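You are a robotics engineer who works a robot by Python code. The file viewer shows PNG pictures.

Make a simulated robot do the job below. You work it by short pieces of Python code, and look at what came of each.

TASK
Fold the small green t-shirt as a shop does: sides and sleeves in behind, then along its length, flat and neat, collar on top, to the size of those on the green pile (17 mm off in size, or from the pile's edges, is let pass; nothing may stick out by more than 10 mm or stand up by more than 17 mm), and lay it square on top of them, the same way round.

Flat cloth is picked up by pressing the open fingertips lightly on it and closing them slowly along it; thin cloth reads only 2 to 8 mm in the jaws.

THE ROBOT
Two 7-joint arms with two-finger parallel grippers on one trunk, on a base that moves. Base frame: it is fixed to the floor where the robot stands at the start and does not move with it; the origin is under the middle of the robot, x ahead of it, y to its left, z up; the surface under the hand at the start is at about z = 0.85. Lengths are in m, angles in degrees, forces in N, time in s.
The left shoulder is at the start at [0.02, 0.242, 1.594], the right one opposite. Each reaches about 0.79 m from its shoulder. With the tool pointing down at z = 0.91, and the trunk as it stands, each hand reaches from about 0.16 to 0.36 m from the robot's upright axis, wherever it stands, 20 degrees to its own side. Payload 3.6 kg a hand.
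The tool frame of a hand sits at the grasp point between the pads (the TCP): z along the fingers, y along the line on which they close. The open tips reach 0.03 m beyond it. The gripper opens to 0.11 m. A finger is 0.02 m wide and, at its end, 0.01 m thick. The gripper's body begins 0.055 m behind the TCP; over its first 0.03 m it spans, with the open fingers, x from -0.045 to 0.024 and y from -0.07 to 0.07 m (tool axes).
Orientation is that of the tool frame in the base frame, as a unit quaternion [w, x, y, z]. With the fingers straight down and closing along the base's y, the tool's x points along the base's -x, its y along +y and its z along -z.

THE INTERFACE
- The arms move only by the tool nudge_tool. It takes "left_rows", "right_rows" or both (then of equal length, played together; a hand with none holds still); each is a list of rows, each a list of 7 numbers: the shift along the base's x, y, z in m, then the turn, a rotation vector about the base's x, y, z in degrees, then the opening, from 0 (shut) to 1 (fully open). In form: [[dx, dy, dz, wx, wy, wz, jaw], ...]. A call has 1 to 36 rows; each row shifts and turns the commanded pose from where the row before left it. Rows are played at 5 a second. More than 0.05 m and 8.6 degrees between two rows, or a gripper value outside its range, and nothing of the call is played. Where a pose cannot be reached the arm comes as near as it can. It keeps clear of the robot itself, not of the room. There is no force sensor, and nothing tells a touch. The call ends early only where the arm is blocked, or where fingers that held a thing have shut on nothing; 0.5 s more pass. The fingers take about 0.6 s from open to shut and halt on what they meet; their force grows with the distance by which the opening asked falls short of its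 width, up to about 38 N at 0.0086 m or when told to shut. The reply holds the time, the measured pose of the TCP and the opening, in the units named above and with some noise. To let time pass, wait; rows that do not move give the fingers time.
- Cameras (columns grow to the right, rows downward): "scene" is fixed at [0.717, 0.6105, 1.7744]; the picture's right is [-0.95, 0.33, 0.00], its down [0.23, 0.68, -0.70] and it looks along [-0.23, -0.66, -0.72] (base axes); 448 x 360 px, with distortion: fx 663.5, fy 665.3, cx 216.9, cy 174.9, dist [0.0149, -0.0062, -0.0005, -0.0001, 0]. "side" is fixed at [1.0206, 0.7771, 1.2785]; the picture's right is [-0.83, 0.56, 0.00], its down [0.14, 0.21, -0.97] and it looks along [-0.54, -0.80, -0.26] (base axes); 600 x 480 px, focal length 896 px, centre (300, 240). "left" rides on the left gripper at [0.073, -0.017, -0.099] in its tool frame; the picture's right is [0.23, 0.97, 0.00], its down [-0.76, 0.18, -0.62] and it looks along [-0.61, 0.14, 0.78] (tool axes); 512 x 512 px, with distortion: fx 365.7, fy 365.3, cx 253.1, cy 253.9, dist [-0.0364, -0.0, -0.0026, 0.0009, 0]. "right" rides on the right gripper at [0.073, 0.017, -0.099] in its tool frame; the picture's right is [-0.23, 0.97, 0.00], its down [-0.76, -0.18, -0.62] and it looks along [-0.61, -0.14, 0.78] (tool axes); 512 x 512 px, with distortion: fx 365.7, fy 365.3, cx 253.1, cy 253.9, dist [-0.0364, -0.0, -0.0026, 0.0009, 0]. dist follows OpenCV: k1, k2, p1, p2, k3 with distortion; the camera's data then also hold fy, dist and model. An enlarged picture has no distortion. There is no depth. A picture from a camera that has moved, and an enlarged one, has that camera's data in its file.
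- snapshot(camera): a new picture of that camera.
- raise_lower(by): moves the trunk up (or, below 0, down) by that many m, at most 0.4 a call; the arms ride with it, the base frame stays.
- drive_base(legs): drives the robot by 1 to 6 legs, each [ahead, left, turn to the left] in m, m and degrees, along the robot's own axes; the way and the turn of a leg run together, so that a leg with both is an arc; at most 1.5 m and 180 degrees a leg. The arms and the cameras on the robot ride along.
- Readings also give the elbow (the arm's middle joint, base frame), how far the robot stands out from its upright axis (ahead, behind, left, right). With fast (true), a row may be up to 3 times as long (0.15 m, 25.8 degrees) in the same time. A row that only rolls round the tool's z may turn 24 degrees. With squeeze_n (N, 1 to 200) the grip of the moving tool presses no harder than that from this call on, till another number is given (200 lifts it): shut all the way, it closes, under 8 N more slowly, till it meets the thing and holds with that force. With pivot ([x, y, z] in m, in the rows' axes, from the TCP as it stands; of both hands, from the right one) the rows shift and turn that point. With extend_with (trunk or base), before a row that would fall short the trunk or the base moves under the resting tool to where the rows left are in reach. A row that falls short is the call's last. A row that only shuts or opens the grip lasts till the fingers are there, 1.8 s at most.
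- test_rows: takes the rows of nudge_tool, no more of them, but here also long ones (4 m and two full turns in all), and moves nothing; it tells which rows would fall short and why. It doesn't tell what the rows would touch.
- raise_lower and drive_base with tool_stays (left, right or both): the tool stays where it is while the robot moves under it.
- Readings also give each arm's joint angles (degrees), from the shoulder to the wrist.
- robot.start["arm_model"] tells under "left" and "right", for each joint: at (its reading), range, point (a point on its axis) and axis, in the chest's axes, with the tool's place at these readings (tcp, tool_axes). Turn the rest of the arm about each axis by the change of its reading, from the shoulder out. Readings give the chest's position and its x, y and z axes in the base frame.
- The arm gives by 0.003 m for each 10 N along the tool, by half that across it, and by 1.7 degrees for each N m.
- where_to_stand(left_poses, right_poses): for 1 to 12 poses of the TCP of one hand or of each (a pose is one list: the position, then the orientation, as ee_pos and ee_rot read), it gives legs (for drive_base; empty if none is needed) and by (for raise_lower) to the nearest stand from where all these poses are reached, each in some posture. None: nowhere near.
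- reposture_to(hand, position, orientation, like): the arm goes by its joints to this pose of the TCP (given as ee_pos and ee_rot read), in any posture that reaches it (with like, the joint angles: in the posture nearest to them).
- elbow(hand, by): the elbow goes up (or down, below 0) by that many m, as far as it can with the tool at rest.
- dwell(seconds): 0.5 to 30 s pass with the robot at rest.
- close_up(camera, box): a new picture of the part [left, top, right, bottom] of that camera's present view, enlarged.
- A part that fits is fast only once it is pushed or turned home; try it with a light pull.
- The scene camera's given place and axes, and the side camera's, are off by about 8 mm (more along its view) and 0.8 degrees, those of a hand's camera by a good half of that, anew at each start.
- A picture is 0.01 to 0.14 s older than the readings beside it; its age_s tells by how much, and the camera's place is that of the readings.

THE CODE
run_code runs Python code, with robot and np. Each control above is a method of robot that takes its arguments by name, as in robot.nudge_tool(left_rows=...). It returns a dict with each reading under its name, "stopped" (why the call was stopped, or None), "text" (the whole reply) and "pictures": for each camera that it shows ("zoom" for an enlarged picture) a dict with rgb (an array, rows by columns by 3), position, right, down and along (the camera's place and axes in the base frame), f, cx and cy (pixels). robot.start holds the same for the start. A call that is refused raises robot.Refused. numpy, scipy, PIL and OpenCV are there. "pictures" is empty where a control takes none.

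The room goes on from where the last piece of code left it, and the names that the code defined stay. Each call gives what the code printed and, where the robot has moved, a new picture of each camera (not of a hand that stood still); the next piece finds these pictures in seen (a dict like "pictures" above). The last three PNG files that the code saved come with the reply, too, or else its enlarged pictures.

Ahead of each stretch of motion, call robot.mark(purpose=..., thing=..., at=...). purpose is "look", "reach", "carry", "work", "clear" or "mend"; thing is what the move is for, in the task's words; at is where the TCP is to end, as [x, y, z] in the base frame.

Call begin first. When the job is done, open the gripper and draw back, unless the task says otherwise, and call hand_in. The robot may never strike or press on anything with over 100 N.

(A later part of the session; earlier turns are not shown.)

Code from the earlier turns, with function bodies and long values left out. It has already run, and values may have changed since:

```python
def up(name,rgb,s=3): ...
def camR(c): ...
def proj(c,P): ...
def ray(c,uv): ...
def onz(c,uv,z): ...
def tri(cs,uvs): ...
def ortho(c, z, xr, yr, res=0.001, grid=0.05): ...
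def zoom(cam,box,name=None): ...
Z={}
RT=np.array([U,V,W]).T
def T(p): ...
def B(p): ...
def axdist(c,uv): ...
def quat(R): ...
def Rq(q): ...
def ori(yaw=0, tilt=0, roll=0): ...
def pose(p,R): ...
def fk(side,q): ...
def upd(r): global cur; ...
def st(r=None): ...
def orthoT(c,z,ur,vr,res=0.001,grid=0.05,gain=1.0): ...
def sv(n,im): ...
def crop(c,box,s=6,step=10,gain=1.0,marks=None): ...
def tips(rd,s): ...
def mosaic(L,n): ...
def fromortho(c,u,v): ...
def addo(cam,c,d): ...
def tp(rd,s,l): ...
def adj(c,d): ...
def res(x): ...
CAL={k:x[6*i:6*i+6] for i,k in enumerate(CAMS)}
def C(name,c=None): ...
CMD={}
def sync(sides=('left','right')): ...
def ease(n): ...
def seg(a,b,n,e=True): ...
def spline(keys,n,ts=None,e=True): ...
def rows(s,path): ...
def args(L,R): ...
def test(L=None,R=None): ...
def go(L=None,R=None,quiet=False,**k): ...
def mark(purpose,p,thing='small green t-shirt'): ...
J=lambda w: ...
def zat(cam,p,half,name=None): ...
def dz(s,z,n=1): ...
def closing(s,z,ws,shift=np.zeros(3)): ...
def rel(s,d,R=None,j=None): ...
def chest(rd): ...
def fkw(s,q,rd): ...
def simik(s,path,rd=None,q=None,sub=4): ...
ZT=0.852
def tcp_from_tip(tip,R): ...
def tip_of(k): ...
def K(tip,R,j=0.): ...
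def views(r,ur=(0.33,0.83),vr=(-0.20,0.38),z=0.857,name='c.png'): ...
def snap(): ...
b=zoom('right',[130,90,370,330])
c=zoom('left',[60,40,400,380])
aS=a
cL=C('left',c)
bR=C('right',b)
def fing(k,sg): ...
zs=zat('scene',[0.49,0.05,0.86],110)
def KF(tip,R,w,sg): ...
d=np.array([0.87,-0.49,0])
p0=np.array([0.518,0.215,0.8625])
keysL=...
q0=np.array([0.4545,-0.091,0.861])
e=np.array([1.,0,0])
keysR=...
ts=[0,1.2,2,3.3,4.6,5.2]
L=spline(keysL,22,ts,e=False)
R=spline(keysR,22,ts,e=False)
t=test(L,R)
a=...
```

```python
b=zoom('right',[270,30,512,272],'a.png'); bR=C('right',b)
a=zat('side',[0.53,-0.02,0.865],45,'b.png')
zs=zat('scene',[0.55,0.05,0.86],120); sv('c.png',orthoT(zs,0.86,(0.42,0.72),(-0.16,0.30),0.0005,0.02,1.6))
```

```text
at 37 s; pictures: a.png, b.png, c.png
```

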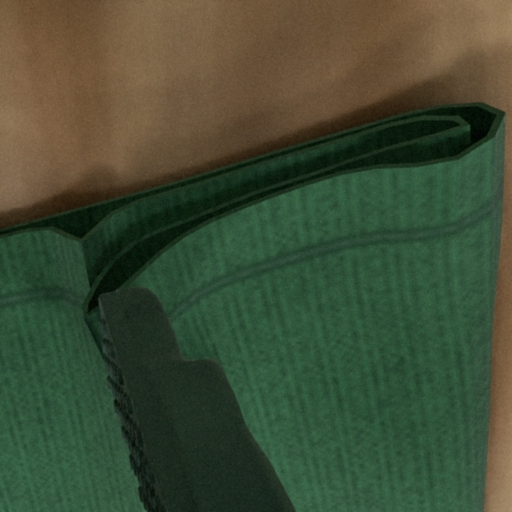

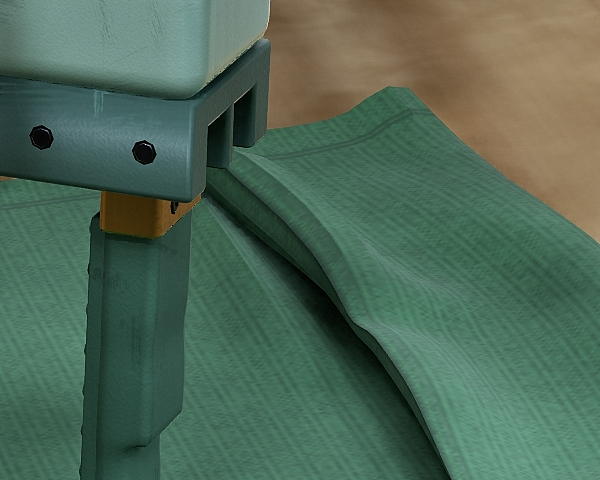

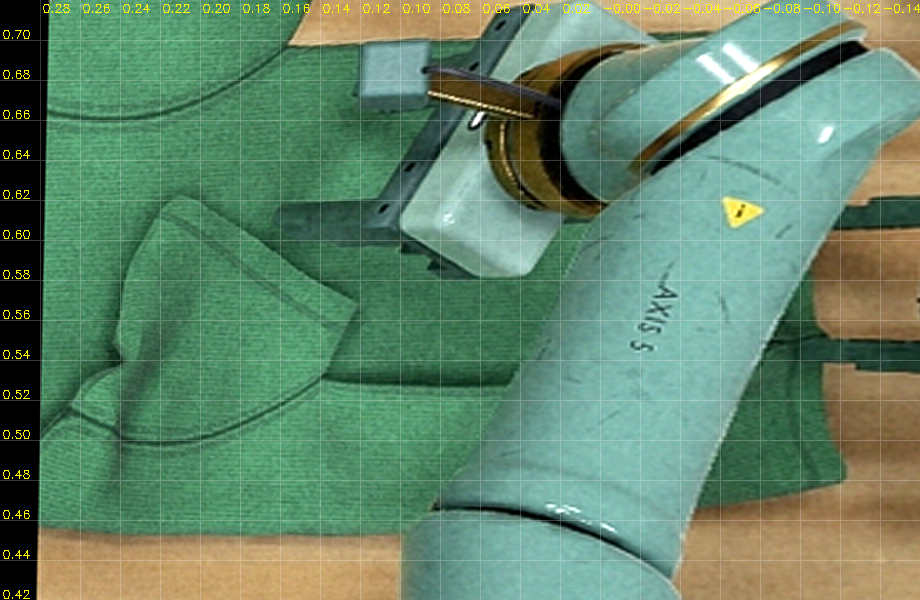

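```python
def onv(c,uv,v):
    r=T(ray(c,uv)); o=T(c['position']); v=np.broadcast_to(v,(len(r),)); t=(v-o[1])/r[:,1]; return o+r*t[:,None]
aS=a
p,e=tri([aS,bR],[(392,87),(500,135)]); print('fold top',T(p),e)
pts=[(503,112),(480,103),(400,120),(250,165),(100,207),(0,232)]
print('bottom layer at z',T(onz(bR,pts,0.852)))
outer=[(503,112),(498,135),(460,158),(360,170),(280,190),(190,230),(130,275),(88,312)]
for v0,v1 in [(-0.115,-0.104),(-0.112,-0.108)]:
    q=onv(bR,outer,np.linspace(v0,v1,len(outer))); print(q, np.linalg.norm(np.diff(q,axis=0),axis=1).sum())
print(fing(CMD['right'],1), proj(bR,B([fing(CMD['right'],1)+[0,-0.01,0]])))
```

```text
fold top [ 0.4861 -0.1127  0.8697] [0.0008, 0.0008]
bottom layer at z [[ 0.4768 -0.1098  0.852 ]
 [ 0.481  -0.1122  0.852 ]
 [ 0.4941 -0.1121  0.852 ]
 [ 0.5201 -0.1093  0.852 ]
 [ 0.549  -0.1069  0.852 ]
 [ 0.5698 -0.1057  0.852 ]]
[[ 0.4839 -0.115   0.8667]
 [ 0.4866 -0.1134  0.872 ]
 [ 0.4927 -0.1119  0.8745]
 [ 0.5053 -0.1103  0.8675]
 [ 0.5178 -0.1087  0.8656]
 [ 0.5342 -0.1071  0.872 ]
 [ 0.5457 -0.1056  0.8824]
 [ 0.5534 -0.104   0.8901]] 0.08441910305711815
[[ 0.4798 -0.112   0.8582]
 [ 0.484  -0.1114  0.8667]
 [ 0.4916 -0.1109  0.8719]
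 [ 0.5053 -0.1103  0.8675]
 [ 0.5184 -0.1097  0.8681]
 [ 0.5348 -0.1091  0.8767]
 [ 0.546  -0.1086  0.8887]
 [ 0.5532 -0.108   0.8978]] 0.09286845431790576
[ 0.5495 -0.091   0.876 ] [[108.2143 286.8249]]
at 37 s; pictures: none, as the robot has not moved
```

```python
q=np.array([0.504,-0.085,0.8562])
keysR=[CMD['right'],K([0.555,-0.088,0.897],ori(90,2),J(0.03)),K(q+[0.004,0,0.025],ori(90,0),J(0.004)),K(q,ori(90,0),J(0.004))]
R=spline(keysR,9)
R+=seg(R[-1],K(q+[-0.035,-0.002,0],ori(90,0),J(0.004)),7)
R+=seg(R[-1],K(q+[-0.035,-0.002,0.05],ori(90,0),J(0.004)),4)
keysL=[CMD['left'],K([0.60,0.20,0.925],ori(-108,3),J(0.06)),K([0.51,0.28,0.935],ori(-90,0),J(0.06))]
L=spline(keysL,14); L+=[L[-1]]*(len(R)-len(L))
print([ (s,np.array([e for q_,e,er in simik(s,P)]).min(0).round(3)) for s,P in (('left',L),('right',R))])
t=test(L,R)
if 'every row is in reach' in t['text']:
    mark('mend',R[-1][0]); r=go(L,R)
    views(snap())
    a=zat('side',[0.50,0.1,0.87],100); sv('a.png',a['rgb'])
```

```text
[('left', array([0.253, 0.296, 1.108])), ('right', array([ 0.27 , -0.303,  1.125]))]
max step [(np.float64(0.019), np.float64(3.2)), (np.float64(0.025), np.float64(1.1))]
every row is in reach
t 41.4 stopped None
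left tcp [0.5115 0.2805 0.9645] z [-0.    0.01 -1.  ] y [ 1. -0. -0.] w 0.0604 elbow [0.255 0.405 1.109] q [14.8, 19.7, -25.2, 101.3, 72.2, -132.0, -13.6]
right tcp [ 0.47   -0.0867  0.9354] z [ 0.  0. -1.] y [-1. -0.  0.] w 0.0034 elbow [ 0.276 -0.302  1.133] q [22.0, 28.8, -51.5, 103.4, 71.6, -114.3, -0.9]
base [0.1292 0.0704] 0.20000000000000284 chest [0.1401 0.0695 1.3931] out [0.44, 0.3, 0.41, 0.45]
err mm {'left': [1.5, 0.5, -0.5], 'right': [1.0, 0.3, -0.8]} stopped None
at 41 s; pictures: scene, right, left, side, c.png, a.png
```

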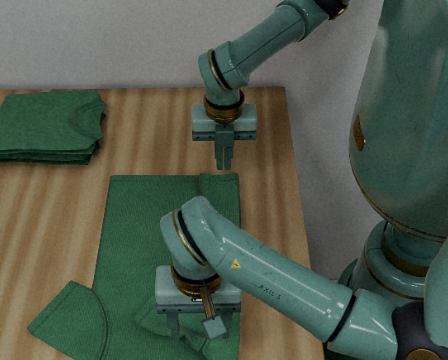

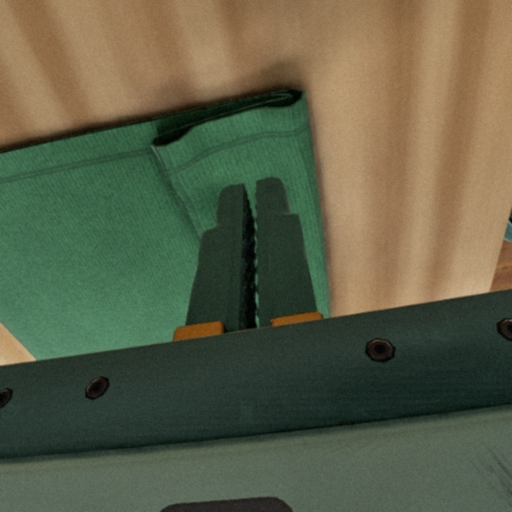

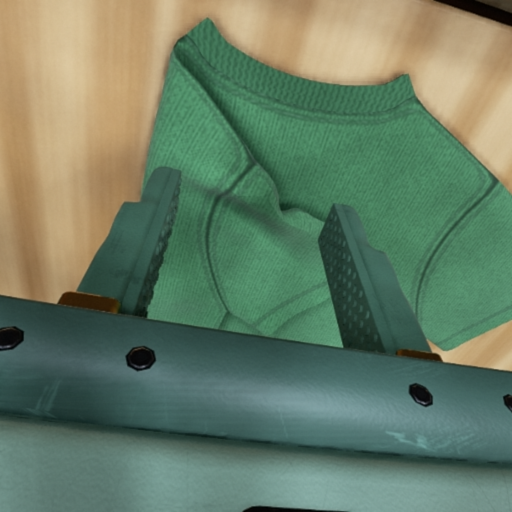

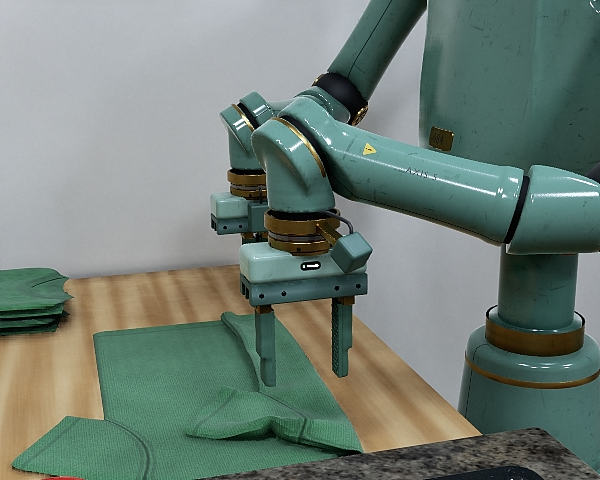

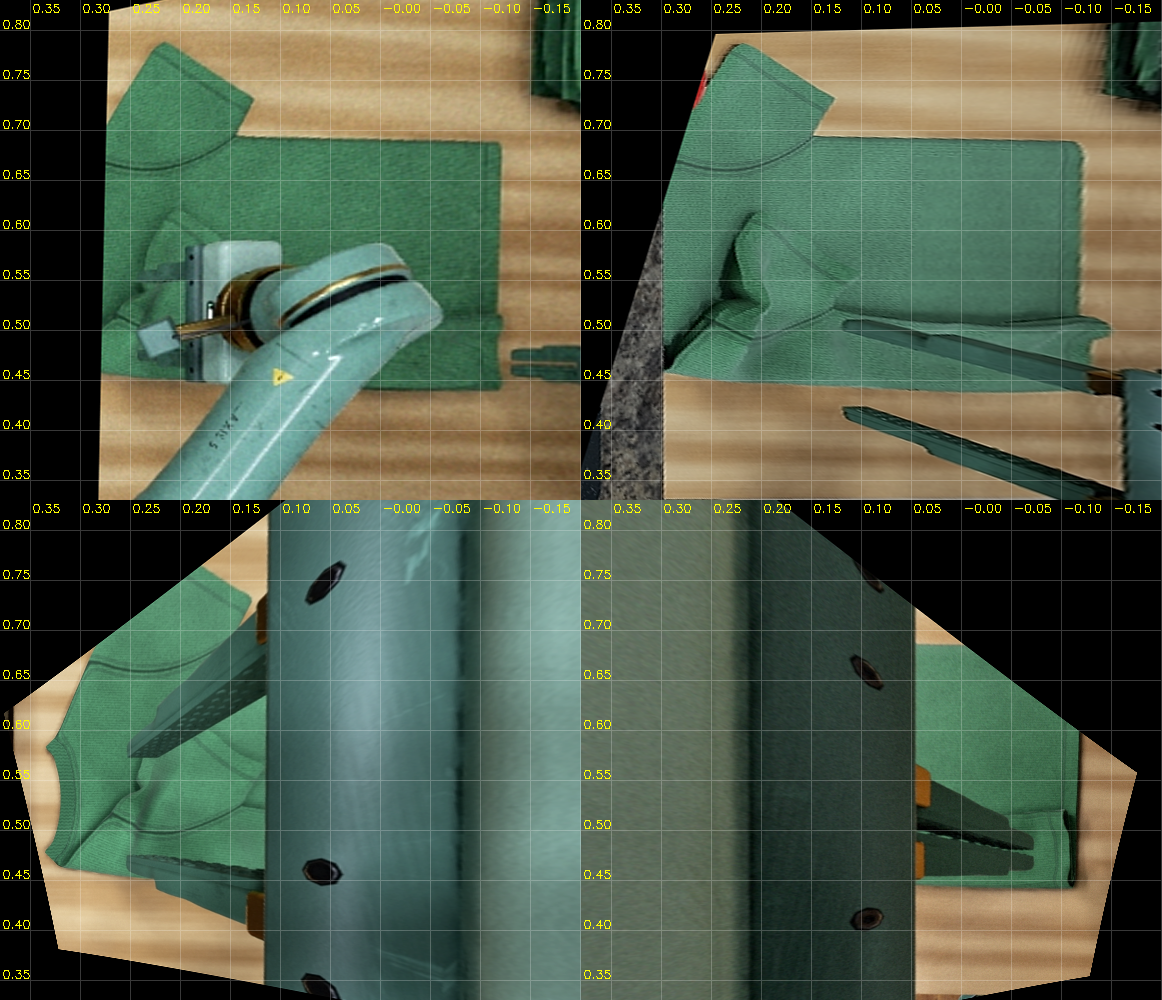

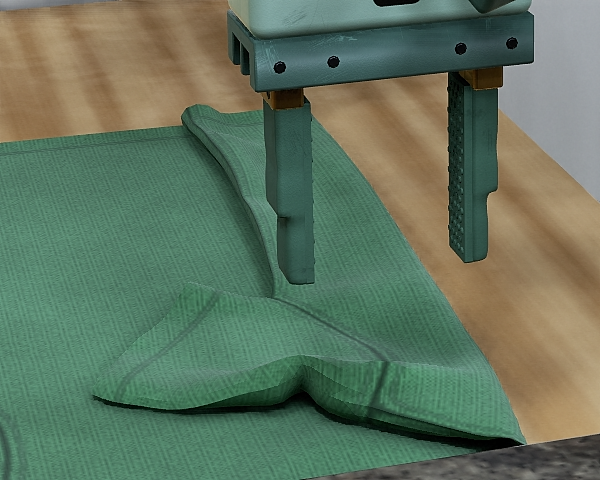

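```python
hold=np.array([0.557,0.274,0.8533])
L=spline([CMD['left'],KF(hold+[0,0,0.02],ori(-90,-2.4),0.06,1),KF(hold,ori(-90,-2.4),0.06,1)],8,ts=[0,2,3.3])
n=8
L+=[KF(hold,ori(-90-9*t,-2.4+0.6*t),0.06+0.028*t,1) for t in np.arange(1,n+1)/n]
L+=seg(L[-1],[L[-1][0]+[0.004,0,0.065],L[-1][1],L[-1][2]],5)
R=seg(CMD['right'],K([0.655,-0.10,0.915],ori(90,0),J(0.03)),14); R+=[R[-1]]*(len(L)-len(R))
t=test(L,R)
if 'every row is in reach' in t['text']:
    mark('mend',L[15][0]); r=go(L,R)
    views(snap())
    a=zat('side',[0.52,0.2,0.87],75); sv('a.png',a['rgb'])
```

```text
max step [(np.float64(0.016), np.float64(1.1)), (np.float64(0.017), np.float64(0.0))]
every row is in reach
t 46.0 stopped None
left tcp [0.5204 0.2811 0.9493] z [-0.03  0.   -1.  ] y [ 0.99 -0.16 -0.03] w 0.0878 elbow [0.266 0.407 1.115] q [17.6, 20.4, -27.8, 95.6, 71.9, -127.4, -25.0]
right tcp [ 0.6559 -0.1001  0.9446] z [-0.  0. -1.] y [-1. -0.  0.] w 0.03 elbow [ 0.395 -0.214  1.191] q [47.3, 11.6, -47.9, 52.6, 70.2, -100.4, -31.8]
base [0.1292 0.0704] 0.20000000000000284 chest [0.1403 0.0696 1.3933] out [0.58, 0.3, 0.41, 0.36]
err mm {'left': [1.9, 0.2, -0.4], 'right': [0.9, -0.1, -0.4]} stopped None
at 46 s; pictures: scene, right, left, side, c.png, a.png
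```

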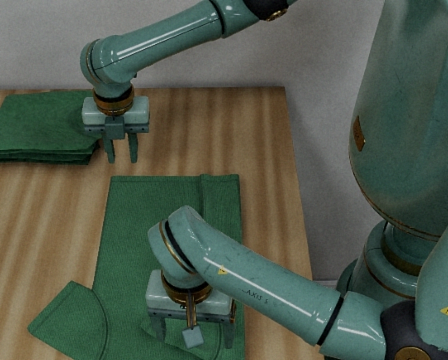

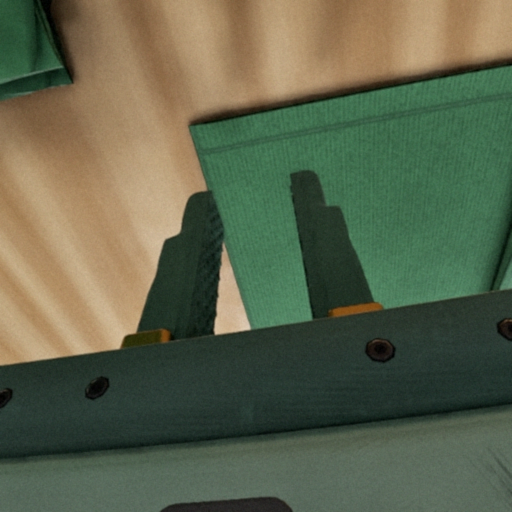

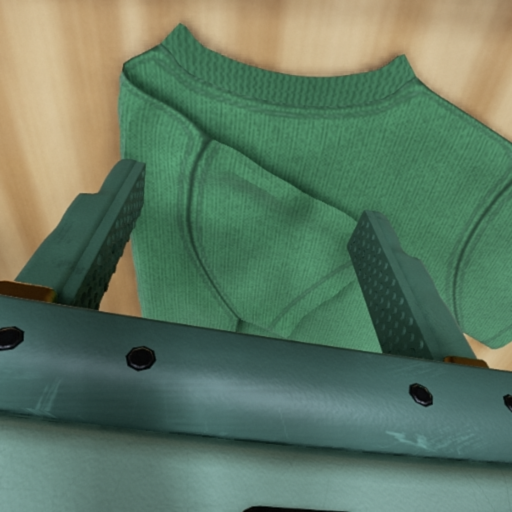

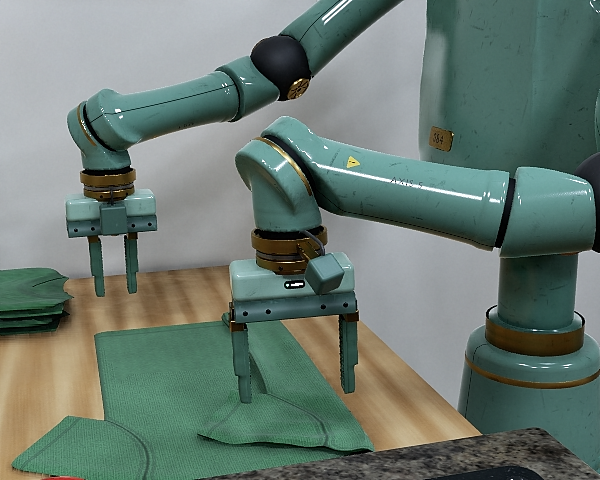

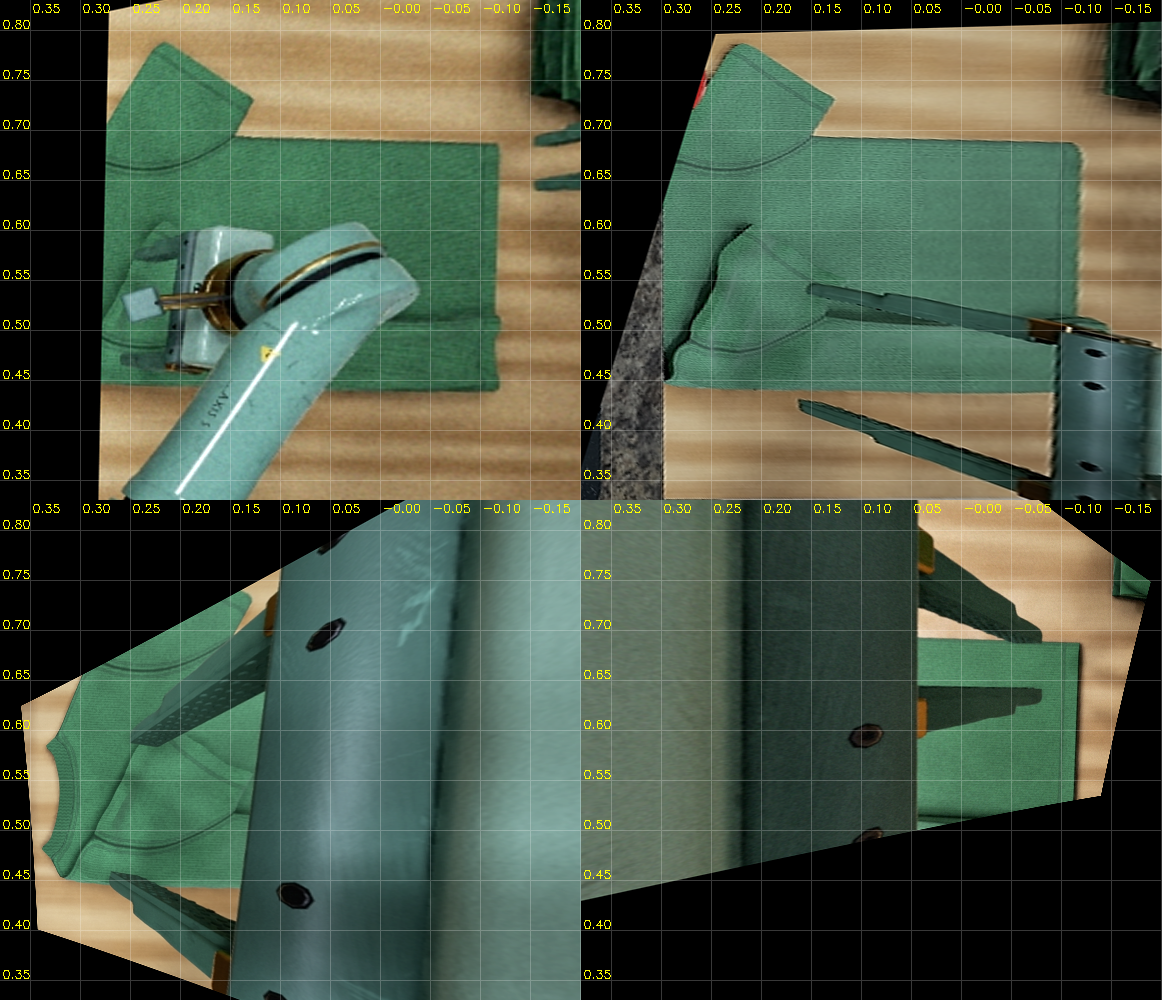

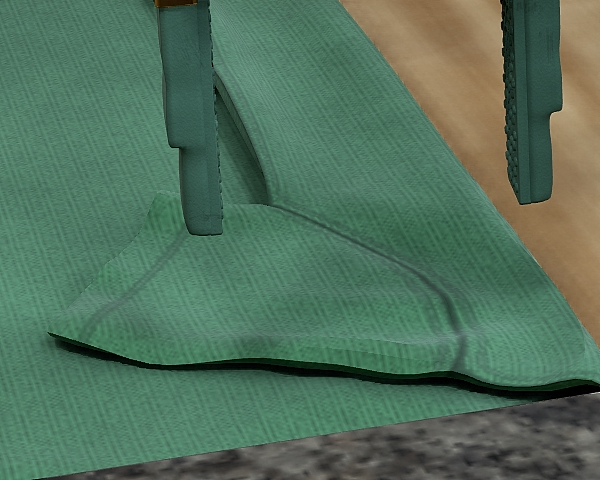

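```python
cs=C('side'); cc=C('scene')
def axd(c,uv,ax):
    r=T(ray(c,uv))[0];o=T(c['position'])-np.r_[ax,0]; t=-(o[:2]@r[:2])/(r[:2]@r[:2]); p=o+t*r; return np.round([np.linalg.norm(p[:2]),p[2]],3),(p[:2]/np.linalg.norm(p[:2])).round(2)
ax=[0.129,0.07]
for uv in [(428,5),(421,100),(422,160),(440,205),(460,225),(500,243),(500,280),(486,315),(468,345),(460,420)]: print('side',uv,*axd(cs,uv,ax))
for uv in [(380,20),(355,100),(349,150),(358,190),(385,220)]: print('scene',uv,*axd(cc,uv,ax))
print('foot',[ (z,np.linalg.norm(T(onz(adj(Z['base'],CAL['scene']),[(84,250),(120,195),(170,160),(220,147)],z))[:,:2],axis=1).round(3)) for z in (0.05,0.1,0.15,0.2,0.25)])
```

```text
side (428, 5) [0.157 1.276] [ 0.91 -0.41]
side (421, 100) [0.162 1.162] [ 0.91 -0.41]
side (422, 160) [0.159 1.087] [ 0.91 -0.41]
side (440, 205) [0.135 1.028] [ 0.9  -0.43]
side (460, 225) [0.108 1.002] [ 0.89 -0.45]
side (500, 243) [0.057 0.979] [ 0.87 -0.49]
side (500, 280) [0.055 0.93 ] [ 0.87 -0.49]
side (486, 315) [0.07  0.881] [ 0.88 -0.48]
side (468, 345) [0.092 0.838] [ 0.89 -0.46]
side (460, 420) [0.098 0.728] [ 0.89 -0.46]
scene (380, 20) [0.143 1.289] [ 0.96 -0.29]
scene (355, 100) [0.156 1.153] [ 0.96 -0.27]
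scene (349, 150) [0.151 1.053] [ 0.96 -0.28]
scene (358, 190) [0.124 0.964] [ 0.95 -0.31]
scene (385, 220) [0.069 0.901] [ 0.93 -0.38]
foot [(0.05, array([0.307, 0.331, 0.344, 0.346])), (0.1, array([0.288, 0.307, 0.317, 0.316])), (0.15, array([0.272, 0.286, 0.291, 0.288])), (0.2, array([0.258, 0.267, 0.267, 0.261])), (0.25, array([0.248, 0.25 , 0.246, 0.236]))]
at 46 s; pictures: none, as the robot has not moved
```

```python
mark('reach',[0.757,0.212,0.883])
r=robot.drive_base(legs=[[0.048,-0.028,0.0]]); st(r)
if not r['stopped']:
    r=robot.raise_lower(by=-0.12,tool_stays='both'); st(r); print(T(np.array(r['chest axes'])))
sync()
```

```text
t 47.6 stopped None
left tcp [0.5688 0.2527 0.9487] z [-0.04  0.   -1.  ] y [ 0.99 -0.16 -0.04] w 0.0878 elbow [0.315 0.379 1.115] q [17.6, 20.4, -27.9, 95.5, 71.9, -127.4, -25.1]
right tcp [ 0.7046 -0.1281  0.9443] z [-0.  0. -1.] y [-1. -0.  0.] w 0.03 elbow [ 0.444 -0.242  1.191] q [47.3, 11.6, -47.9, 52.6, 70.2, -100.4, -31.8]
base [0.1772 0.0417] 0.20000000000000284 chest [0.1889 0.0408 1.3933] out [0.58, 0.31, 0.41, 0.36]
t 50.1 stopped None
left tcp [0.5686 0.2524 0.9496] z [-0.04  0.   -1.  ] y [ 0.99 -0.16 -0.04] w 0.0878 elbow [0.375 0.439 1.046] q [32.5, 33.0, -36.2, 114.5, 111.8, -152.5, 12.8]
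right tcp [ 0.704  -0.1272  0.9453] z [-0.  0. -1.] y [-1. -0.  0.] w 0.03 elbow [ 0.465 -0.284  1.088] q [52.5, 19.3, -44.9, 78.6, 92.0, -130.4, -5.5]
base [0.1772 0.0417] 0.20000000000000284 chest [0.2077 0.0414 1.2759] out [0.58, 0.31, 0.47, 0.4]
[[ 0.9968  0.0004 -0.08  ]
 [-0.0004  1.     -0.0001]
 [ 0.08    0.0001  0.9968]]
at 50 s; pictures: scene, right, left, side
```

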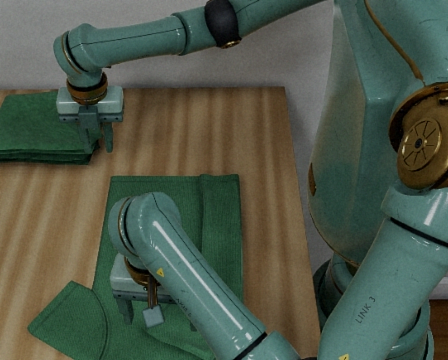

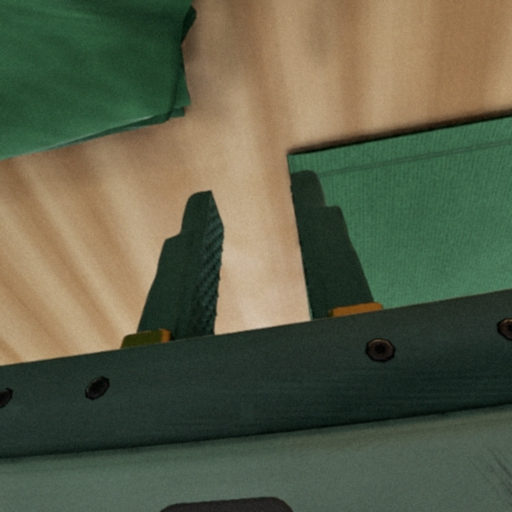

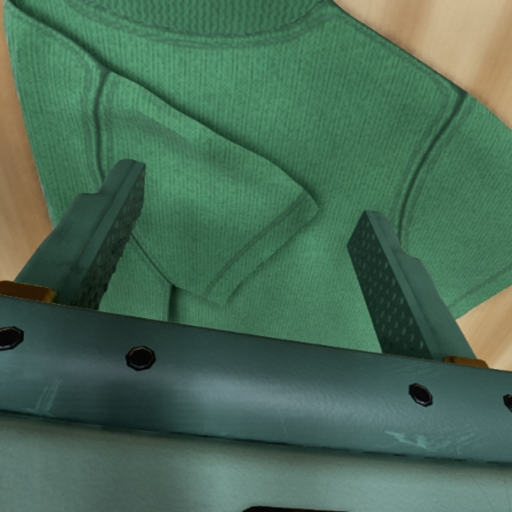

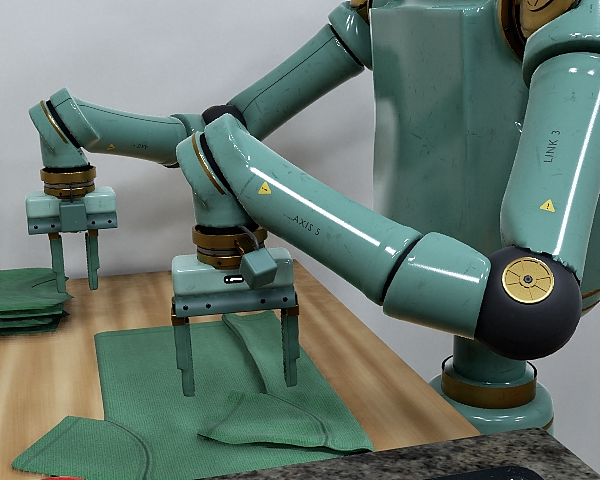

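```python
gL=np.array([0.7575,0.2115,0]); gR=np.array([0.6645,-0.100,0])
CMD['left'][0]-=[0.001,0,0]; CMD['right'][0]-=[0.001,0,0]
L=spline([CMD['left'],[gL+[-0.025,0.005,0.925],ori(-119),J(0.035)],[gL+[0,0,0.891],ori(-122.7),J(0.028)]],13,ts=[0,2.2,3.2])
R=spline([CMD['right'],[gR+[0.005,-0.003,0.915],ori(90),J(0.028)],[gR+[0,0,0.889],ori(90),J(0.028)]],13,ts=[0,2.2,3.2])
t=test(L,R)
if 'every row is in reach' in t['text']:
    r=go(L,R)
    a=zat('side',gL+[0,0,0.865],42); b=zat('side',gR+[0,0,0.865],42)
    sv('a.png',np.hstack([a['rgb'],b['rgb']]))
```

```text
max step [(np.float64(0.024), np.float64(2.8)), (np.float64(0.007), np.float64(0.0))]
every row is in reach
t 53.7 stopped None
left tcp [0.7586 0.2124 0.8906] z [-0.   -0.01 -1.  ] y [ 0.84 -0.54  0.  ] w 0.0296 elbow [0.486 0.312 1.098] q [56.7, 8.7, -40.3, 50.2, 72.1, -111.5, -63.0]
right tcp [ 0.6652 -0.1009  0.8888] z [-0.  0. -1.] y [-1. -0.  0.] w 0.03 elbow [ 0.438 -0.28   1.054] q [45.0, 18.7, -47.9, 83.2, 83.9, -123.5, -5.0]
base [0.1772 0.0417] 0.20000000000000284 chest [0.2084 0.0414 1.2731] out [0.64, 0.31, 0.35, 0.4]
err mm {'left': [1.1, 0.9, -0.4], 'right': [0.7, -0.9, -0.2]} stopped None
at 54 s; pictures: scene, right, left, side, a.png
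```

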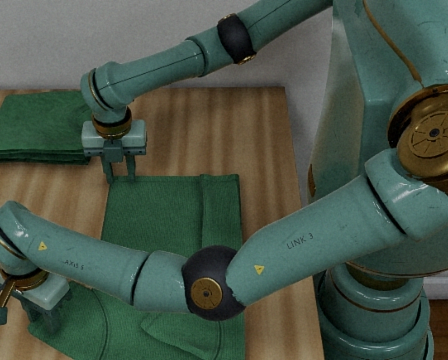

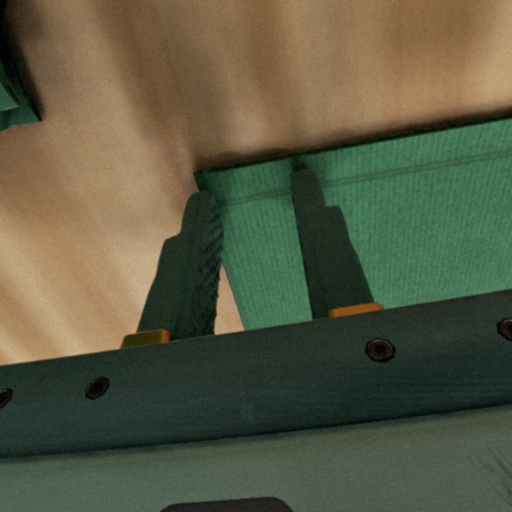

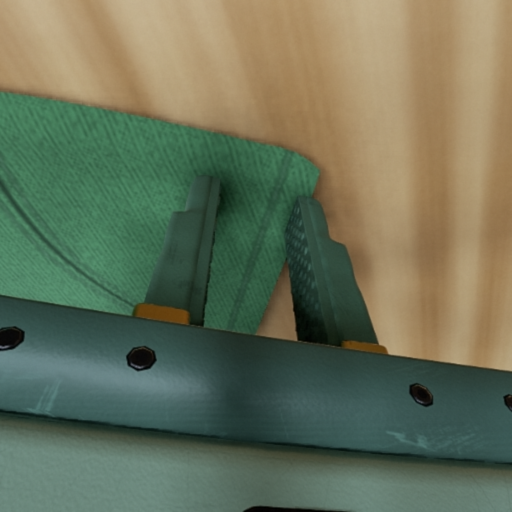

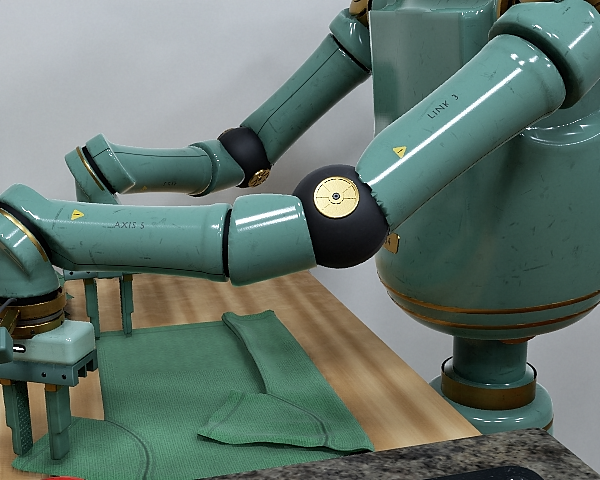

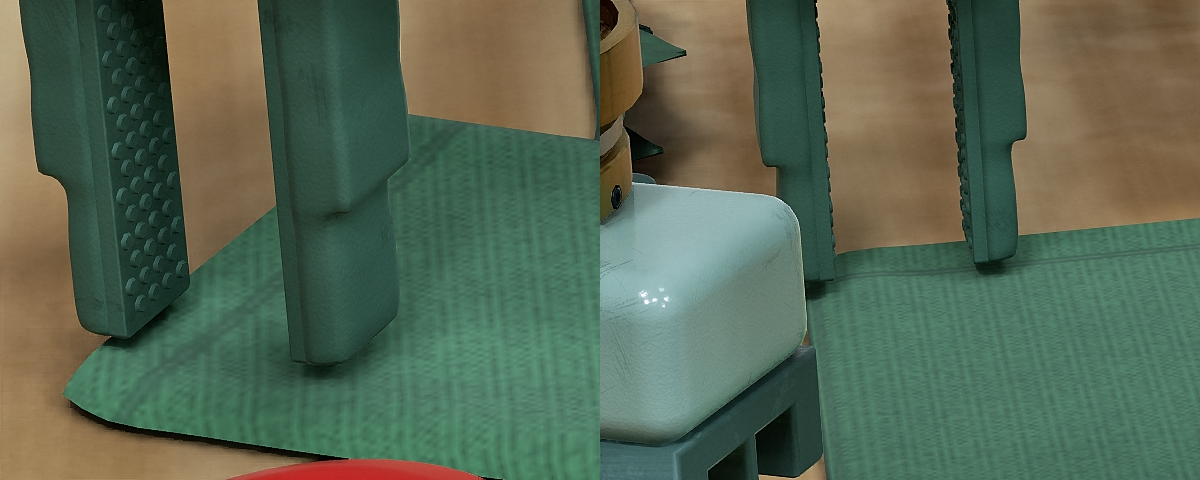

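```python
nL=np.array([-0.841,0.541,0])
L=seg(CMD['left'],[gL+0.002*nL+[0,0,0.8818],CMD['left'][1],J(0.03)],3); R=seg(CMD['right'],[gR+[0,0,0.8808],CMD['right'][1],J(0.03)],3)
mark('work',L[-1][0])
r=go(L,R,quiet=True)
eL=T(r['left_ee_pos'])[2]-0.8818; eR=T(r['right_ee_pos'])[2]-0.8808
if eL>0.0008 and eR>0.0008:
    ws=[0.0265,0.023,0.0195,0.016,0.0125,0.009,0.005,0,0]
    def cl(s,z,ws,n):
        p0=CMD[s][0].copy(); p0[2]=z; w0=CMD[s][2]*0.11
        return [[p0+np.array(n)*(w0-max(w,0.005))/2,CMD[s][1],J(w)] for w in ws]
    r=go(cl('left',0.8818+eL-0.0017,ws,nL),cl('right',0.8808+eR-0.0017,ws,[-1,0,0]))
a=zat('side',gL+[-0.01,0,0.865],42); b=zoom('left',[150,100,370,320]); c=zoom('right',[170,120,330,280]); sv('a.png',a['rgb']); sv('b.png',np.hstack([b['rgb'],c['rgb']]))
```

```text
err mm {'left': [1.3, 0.2, 2.8], 'right': [0.6, -1.1, 2.3]} stopped None
t 57.1 stopped None
left tcp [0.7467 0.219  0.8848] z [ 0.01 -0.   -1.  ] y [ 0.84 -0.54  0.01] w 0.0034 elbow [0.476 0.325 1.085] q [53.6, 11.1, -40.1, 55.8, 72.6, -112.7, -61.1]
right tcp [ 0.6532 -0.1011  0.8834] z [-0.  0. -1.] y [-1. -0.  0.] w 0.0034 elbow [ 0.431 -0.285  1.049] q [43.3, 19.8, -48.5, 85.8, 83.7, -123.2, -4.0]
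base [0.1772 0.0417] 0.20000000000000284 chest [0.2077 0.0412 1.273 ] out [0.63, 0.31, 0.36, 0.4]
err mm {'left': [1.4, -0.3, 1.9], 'right': [1.2, -1.1, 2.0]} stopped None
at 57 s; pictures: scene, right, left, side, a.png, b.png
```

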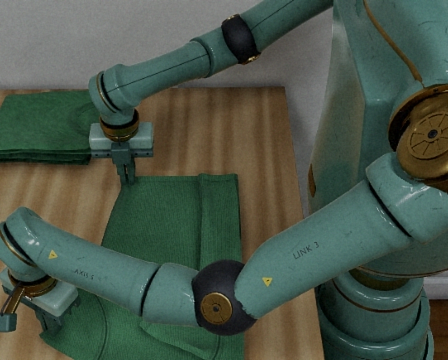

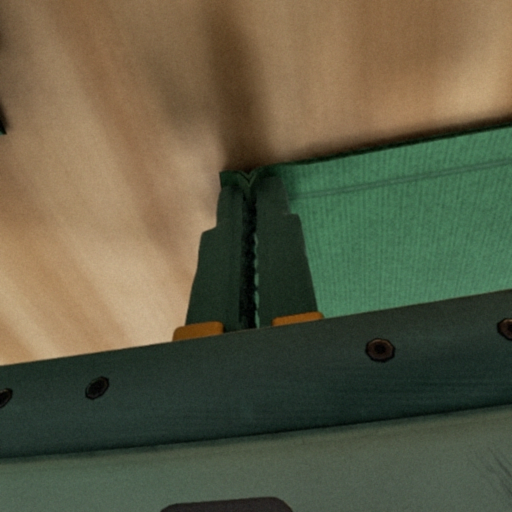

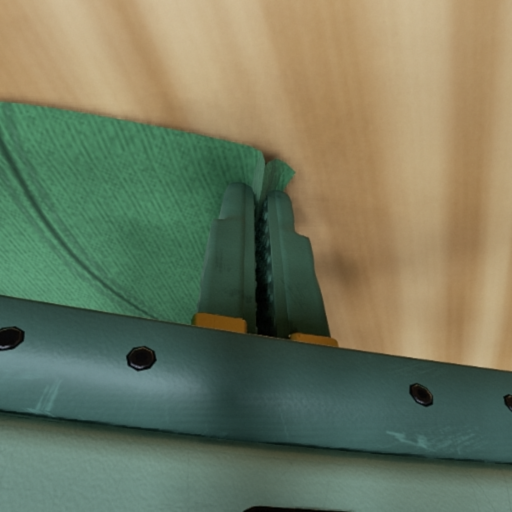

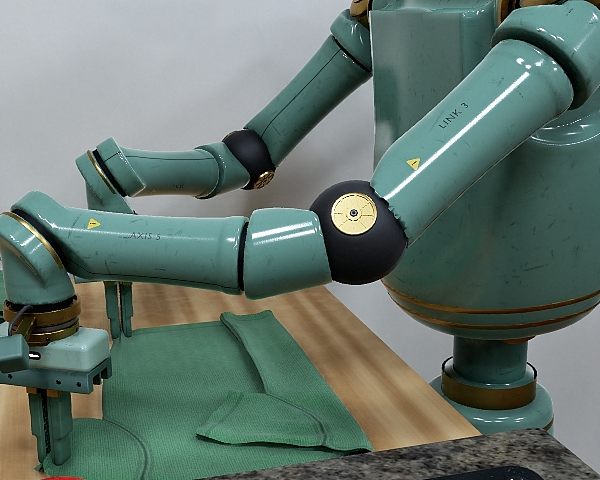

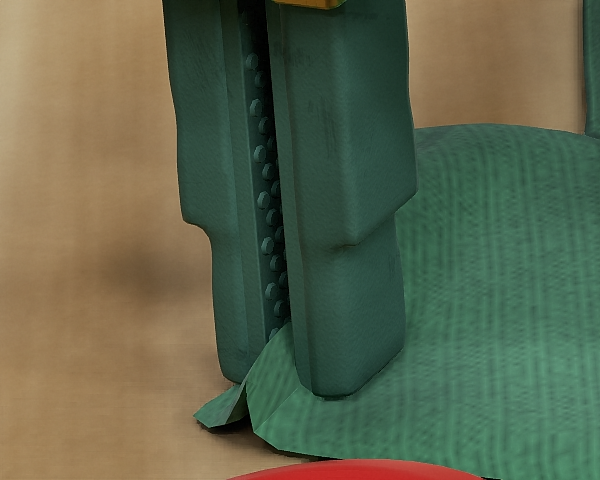

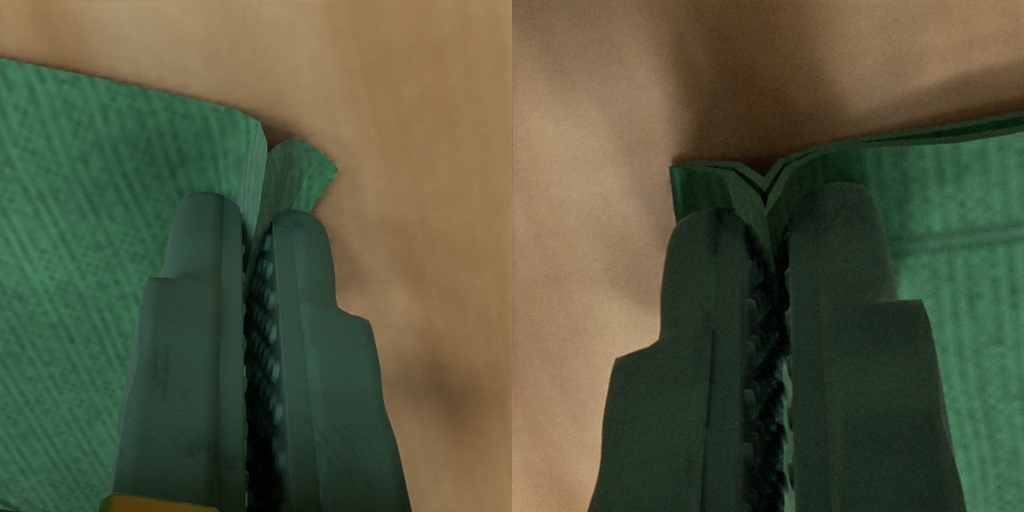

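```python
print(tip_of(CMD['left']),tip_of(CMD['right']))
fl=0.634; fr=0.630
keysL=[CMD['left'],K([fl+0.100,0.220,ZT+0.04],ori(-117,0)),K([fl+0.060,0.221,ZT+0.088],ori(-104,0)),K([fl,0.222,ZT+0.108],ori(-90,3)),
       K([fl-0.052,0.223,ZT+0.096],ori(-79,7)),K([fl-0.090,0.224,ZT+0.063],ori(-68,11)),K([fl-0.111,0.224,ZT+0.024],ori(-57.3,15))]
keysR=[CMD['right'],K([fr+0.020,-0.100,ZT+0.016],ori(90,0)),K([fr+0.012,-0.101,ZT+0.032],ori(90,3)),K([fr+0.000,-0.102,ZT+0.039],ori(90,8)),
       K([fr-0.010,-0.102,ZT+0.035],ori(90,14)),K([fr-0.019,-0.102,ZT+0.026],ori(90,20)),K([fr-0.024,-0.102,ZT+0.016],ori(90,25))]
LA=spline(keysL,24); RA=spline(keysR,24)
for s,P in (('left',LA),('right',RA)):
    for q,e,er in simik(s,P)[2::3]: print(s,q.round(0),e.round(3),round(er,4))
t=robot.test_rows(**args(LA,RA)); print(t['text'])
```

```text
[0.7453 0.2193 0.8529] [ 0.652  -0.1     0.8514]
left [  53.   12.  -39.   60.   76. -118.  -54.] [0.474 0.329 1.085] 0.0
left [  52.   14.  -37.   69.   83. -129.  -39.] [0.469 0.341 1.081] 0.0
left [  50.   20.  -38.   86.  100. -144.   -9.] [0.457 0.371 1.078] 0.0
left [  48.   30.  -45.  105.  109. -145.   18.] [0.435 0.42  1.082] 0.0
left [  42.   35.  -46.  119.  104. -141.   33.] [0.403 0.446 1.07 ] 0.0
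left [  32.   37.  -45.  127.   92. -137.   40.] [0.364 0.455 1.048] 0.0
left [  23.   37.  -44.  130.   78. -130.   41.] [0.328 0.456 1.03 ] 0.0
left [  17.   37.  -44.  130.   68. -124.   42.] [0.305 0.455 1.022] 0.0
right [  44.   20.  -49.   87.   85. -125.   -2.] [ 0.432 -0.286  1.051] 0.0
right [  44.   21.  -49.   90.   87. -127.    1.] [ 0.433 -0.291  1.053] 0.0
right [  43.   23.  -49.   96.   87. -128.    4.] [ 0.427 -0.302  1.053] 0.0
right [  41.   26.  -49.  103.   83. -127.    6.] [ 0.413 -0.315  1.047] 0.0
right [  37.   27.  -50.  109.   75. -123.    6.] [ 0.395 -0.324  1.038] 0.0
right [  33.   29.  -51.  114.   65. -118.    5.] [ 0.377 -0.332  1.03 ] 0.0
right [  30.   30.  -52.  116.   58. -113.    4.] [ 0.364 -0.338  1.026] 0.0
right [  29.   31.  -54.  117.   53. -110.    3.] [ 0.357 -0.342  1.024] 0.0
every row is in reach
at 57 s; pictures: scene, side
```

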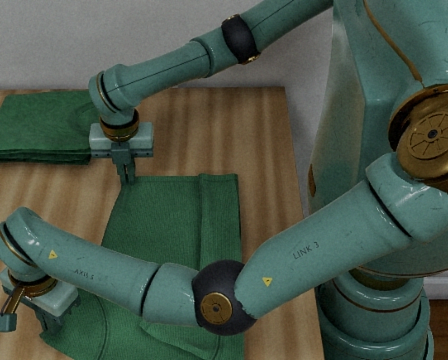

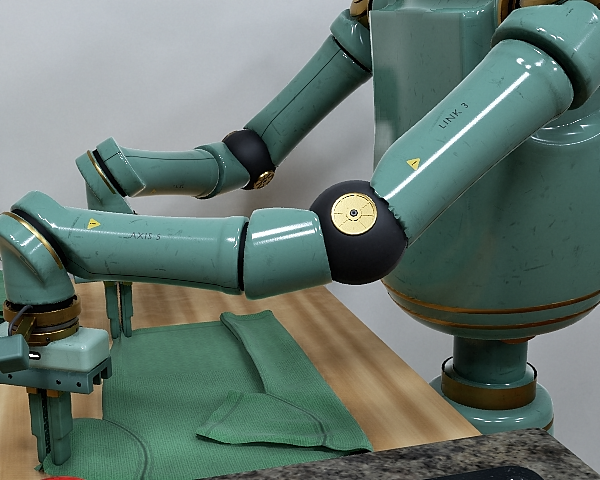

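```python
keysR=[CMD['right'],K([fr+0.020,-0.100,ZT+0.016],ori(90,0)),K([fr+0.012,-0.101,ZT+0.032],ori(90,1)),K([fr+0.000,-0.102,ZT+0.039],ori(90,3)),
       K([fr-0.010,-0.102,ZT+0.035],ori(90,5)),K([fr-0.019,-0.102,ZT+0.026],ori(90,7)),K([fr-0.024,-0.102,ZT+0.016],ori(90,8))]
RA=spline(keysR,24)
print(np.array([e for q,e,er in simik('right',RA)]).min(0))
mark('work',LA[-1][0])
r=go(LA,RA)
views(snap())
a=zat('side',[0.56,0.14,0.87],100); sv('a.png',a['rgb'])
```

```text
[ 0.3934 -0.3212  1.0351]
t 62.4 stopped None
left tcp [0.5156 0.2242 0.9042] z [ 0.26  0.   -0.96] y [0.81 0.54 0.22] w 0.0034 elbow [0.323 0.472 1.04 ] q [23.0, 41.2, -51.3, 130.2, 67.9, -119.8, 45.2]
right tcp [ 0.6023 -0.1025  0.8977] z [ 0.14 -0.   -0.99] y [-0.99 -0.   -0.14] w 0.0034 elbow [ 0.393 -0.321  1.034] q [35.9, 26.8, -49.9, 106.5, 79.0, -124.5, 6.0]
base [0.1772 0.0417] 0.20000000000000284 chest [0.2082 0.0413 1.2728] out [0.47, 0.31, 0.51, 0.43]
err mm {'left': [0.4, 0.2, -0.8], 'right': [0.5, -0.5, -0.0]} stopped None
at 62 s; pictures: scene, right, left, side, c.png, a.png
```

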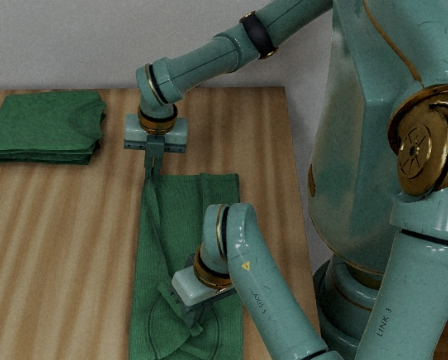

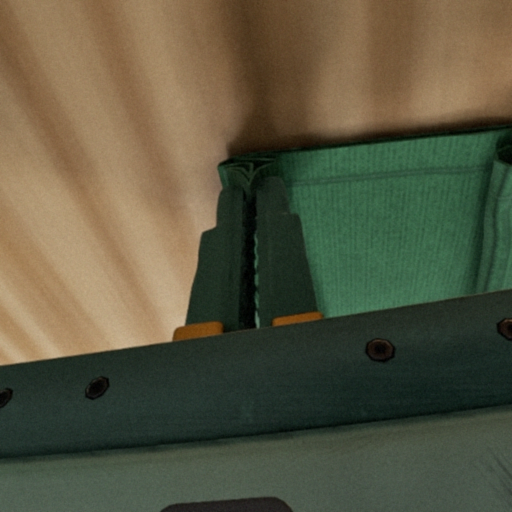

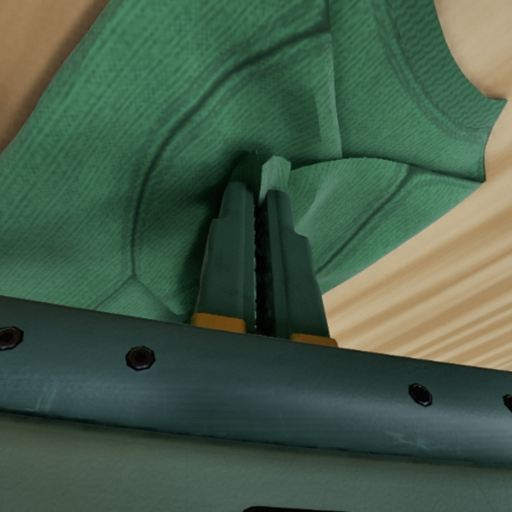

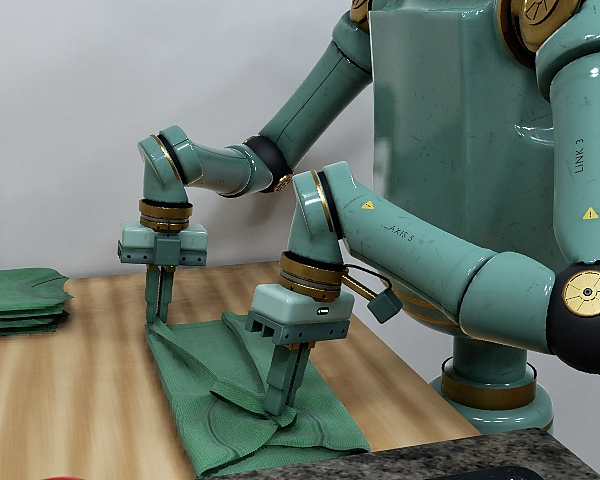

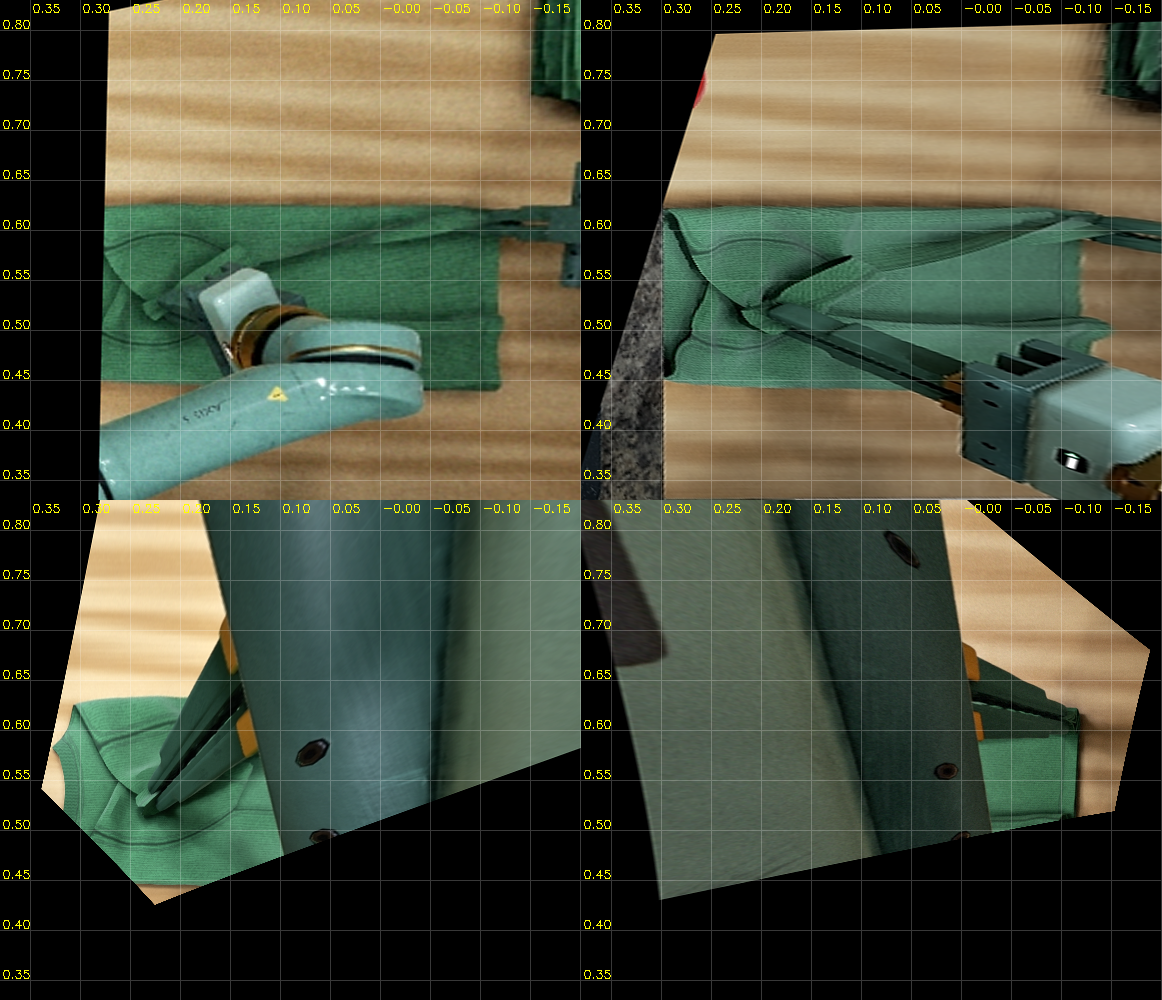

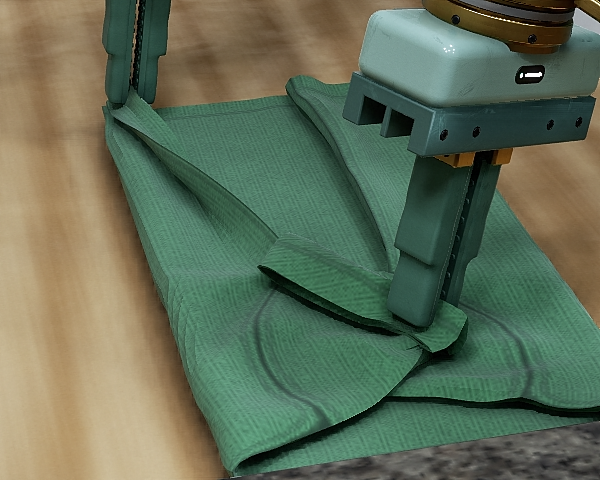

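```python
tl=tip_of(CMD['left']); tr=tip_of(CMD['right'])
L=seg(CMD['left'],KF(tl+[0,0,0.000],ori(-57.3,2),0.045,1),5); R=seg(CMD['right'],KF(tr+[0,0,-0.001],ori(90,-4),0.04,-1),5)
mark('clear',L[-1][0])
r=go(L,R)
a=zat('side',[0.56,0.18,0.87],60); a2=zat('side',[0.59,-0.07,0.87],45); b=zoom('right',[130,90,370,330]); c=zoom('left',[100,40,440,380]); sv('a.png',np.hstack([a['rgb'],a2['rgb']])); sv('b.png',np.hstack([c['rgb'],b['rgb']]))
zs=zat('scene',[0.55,0.08,0.86],120); sv('c.png',orthoT(zs,0.865,(0.42,0.66),(-0.16,0.30),0.0005,0.02,1.6))
```

```text
t 64.0 stopped None
left tcp [0.5046 0.2118 0.9052] z [ 0.04  0.   -1.  ] y [0.84 0.54 0.03] w 0.0452 elbow [0.354 0.457 1.044] q [30.0, 38.2, -53.4, 125.0, 89.4, -130.3, 53.4]
right tcp [ 0.5888 -0.1032  0.8982] z [-0.07  0.   -1.  ] y [-1.   -0.    0.07] w 0.0395 elbow [ 0.411 -0.316  1.045] q [39.9, 25.9, -51.0, 100.8, 96.2, -133.4, 11.9]
base [0.1772 0.0417] 0.20000000000000284 chest [0.2083 0.0412 1.2729] out [0.48, 0.31, 0.49, 0.43]
err mm {'left': [1.6, -0.1, -0.1], 'right': [0.6, -1.2, -0.1]} stopped None
at 64 s; pictures: scene, right, left, side, a.png, b.png, c.png
```

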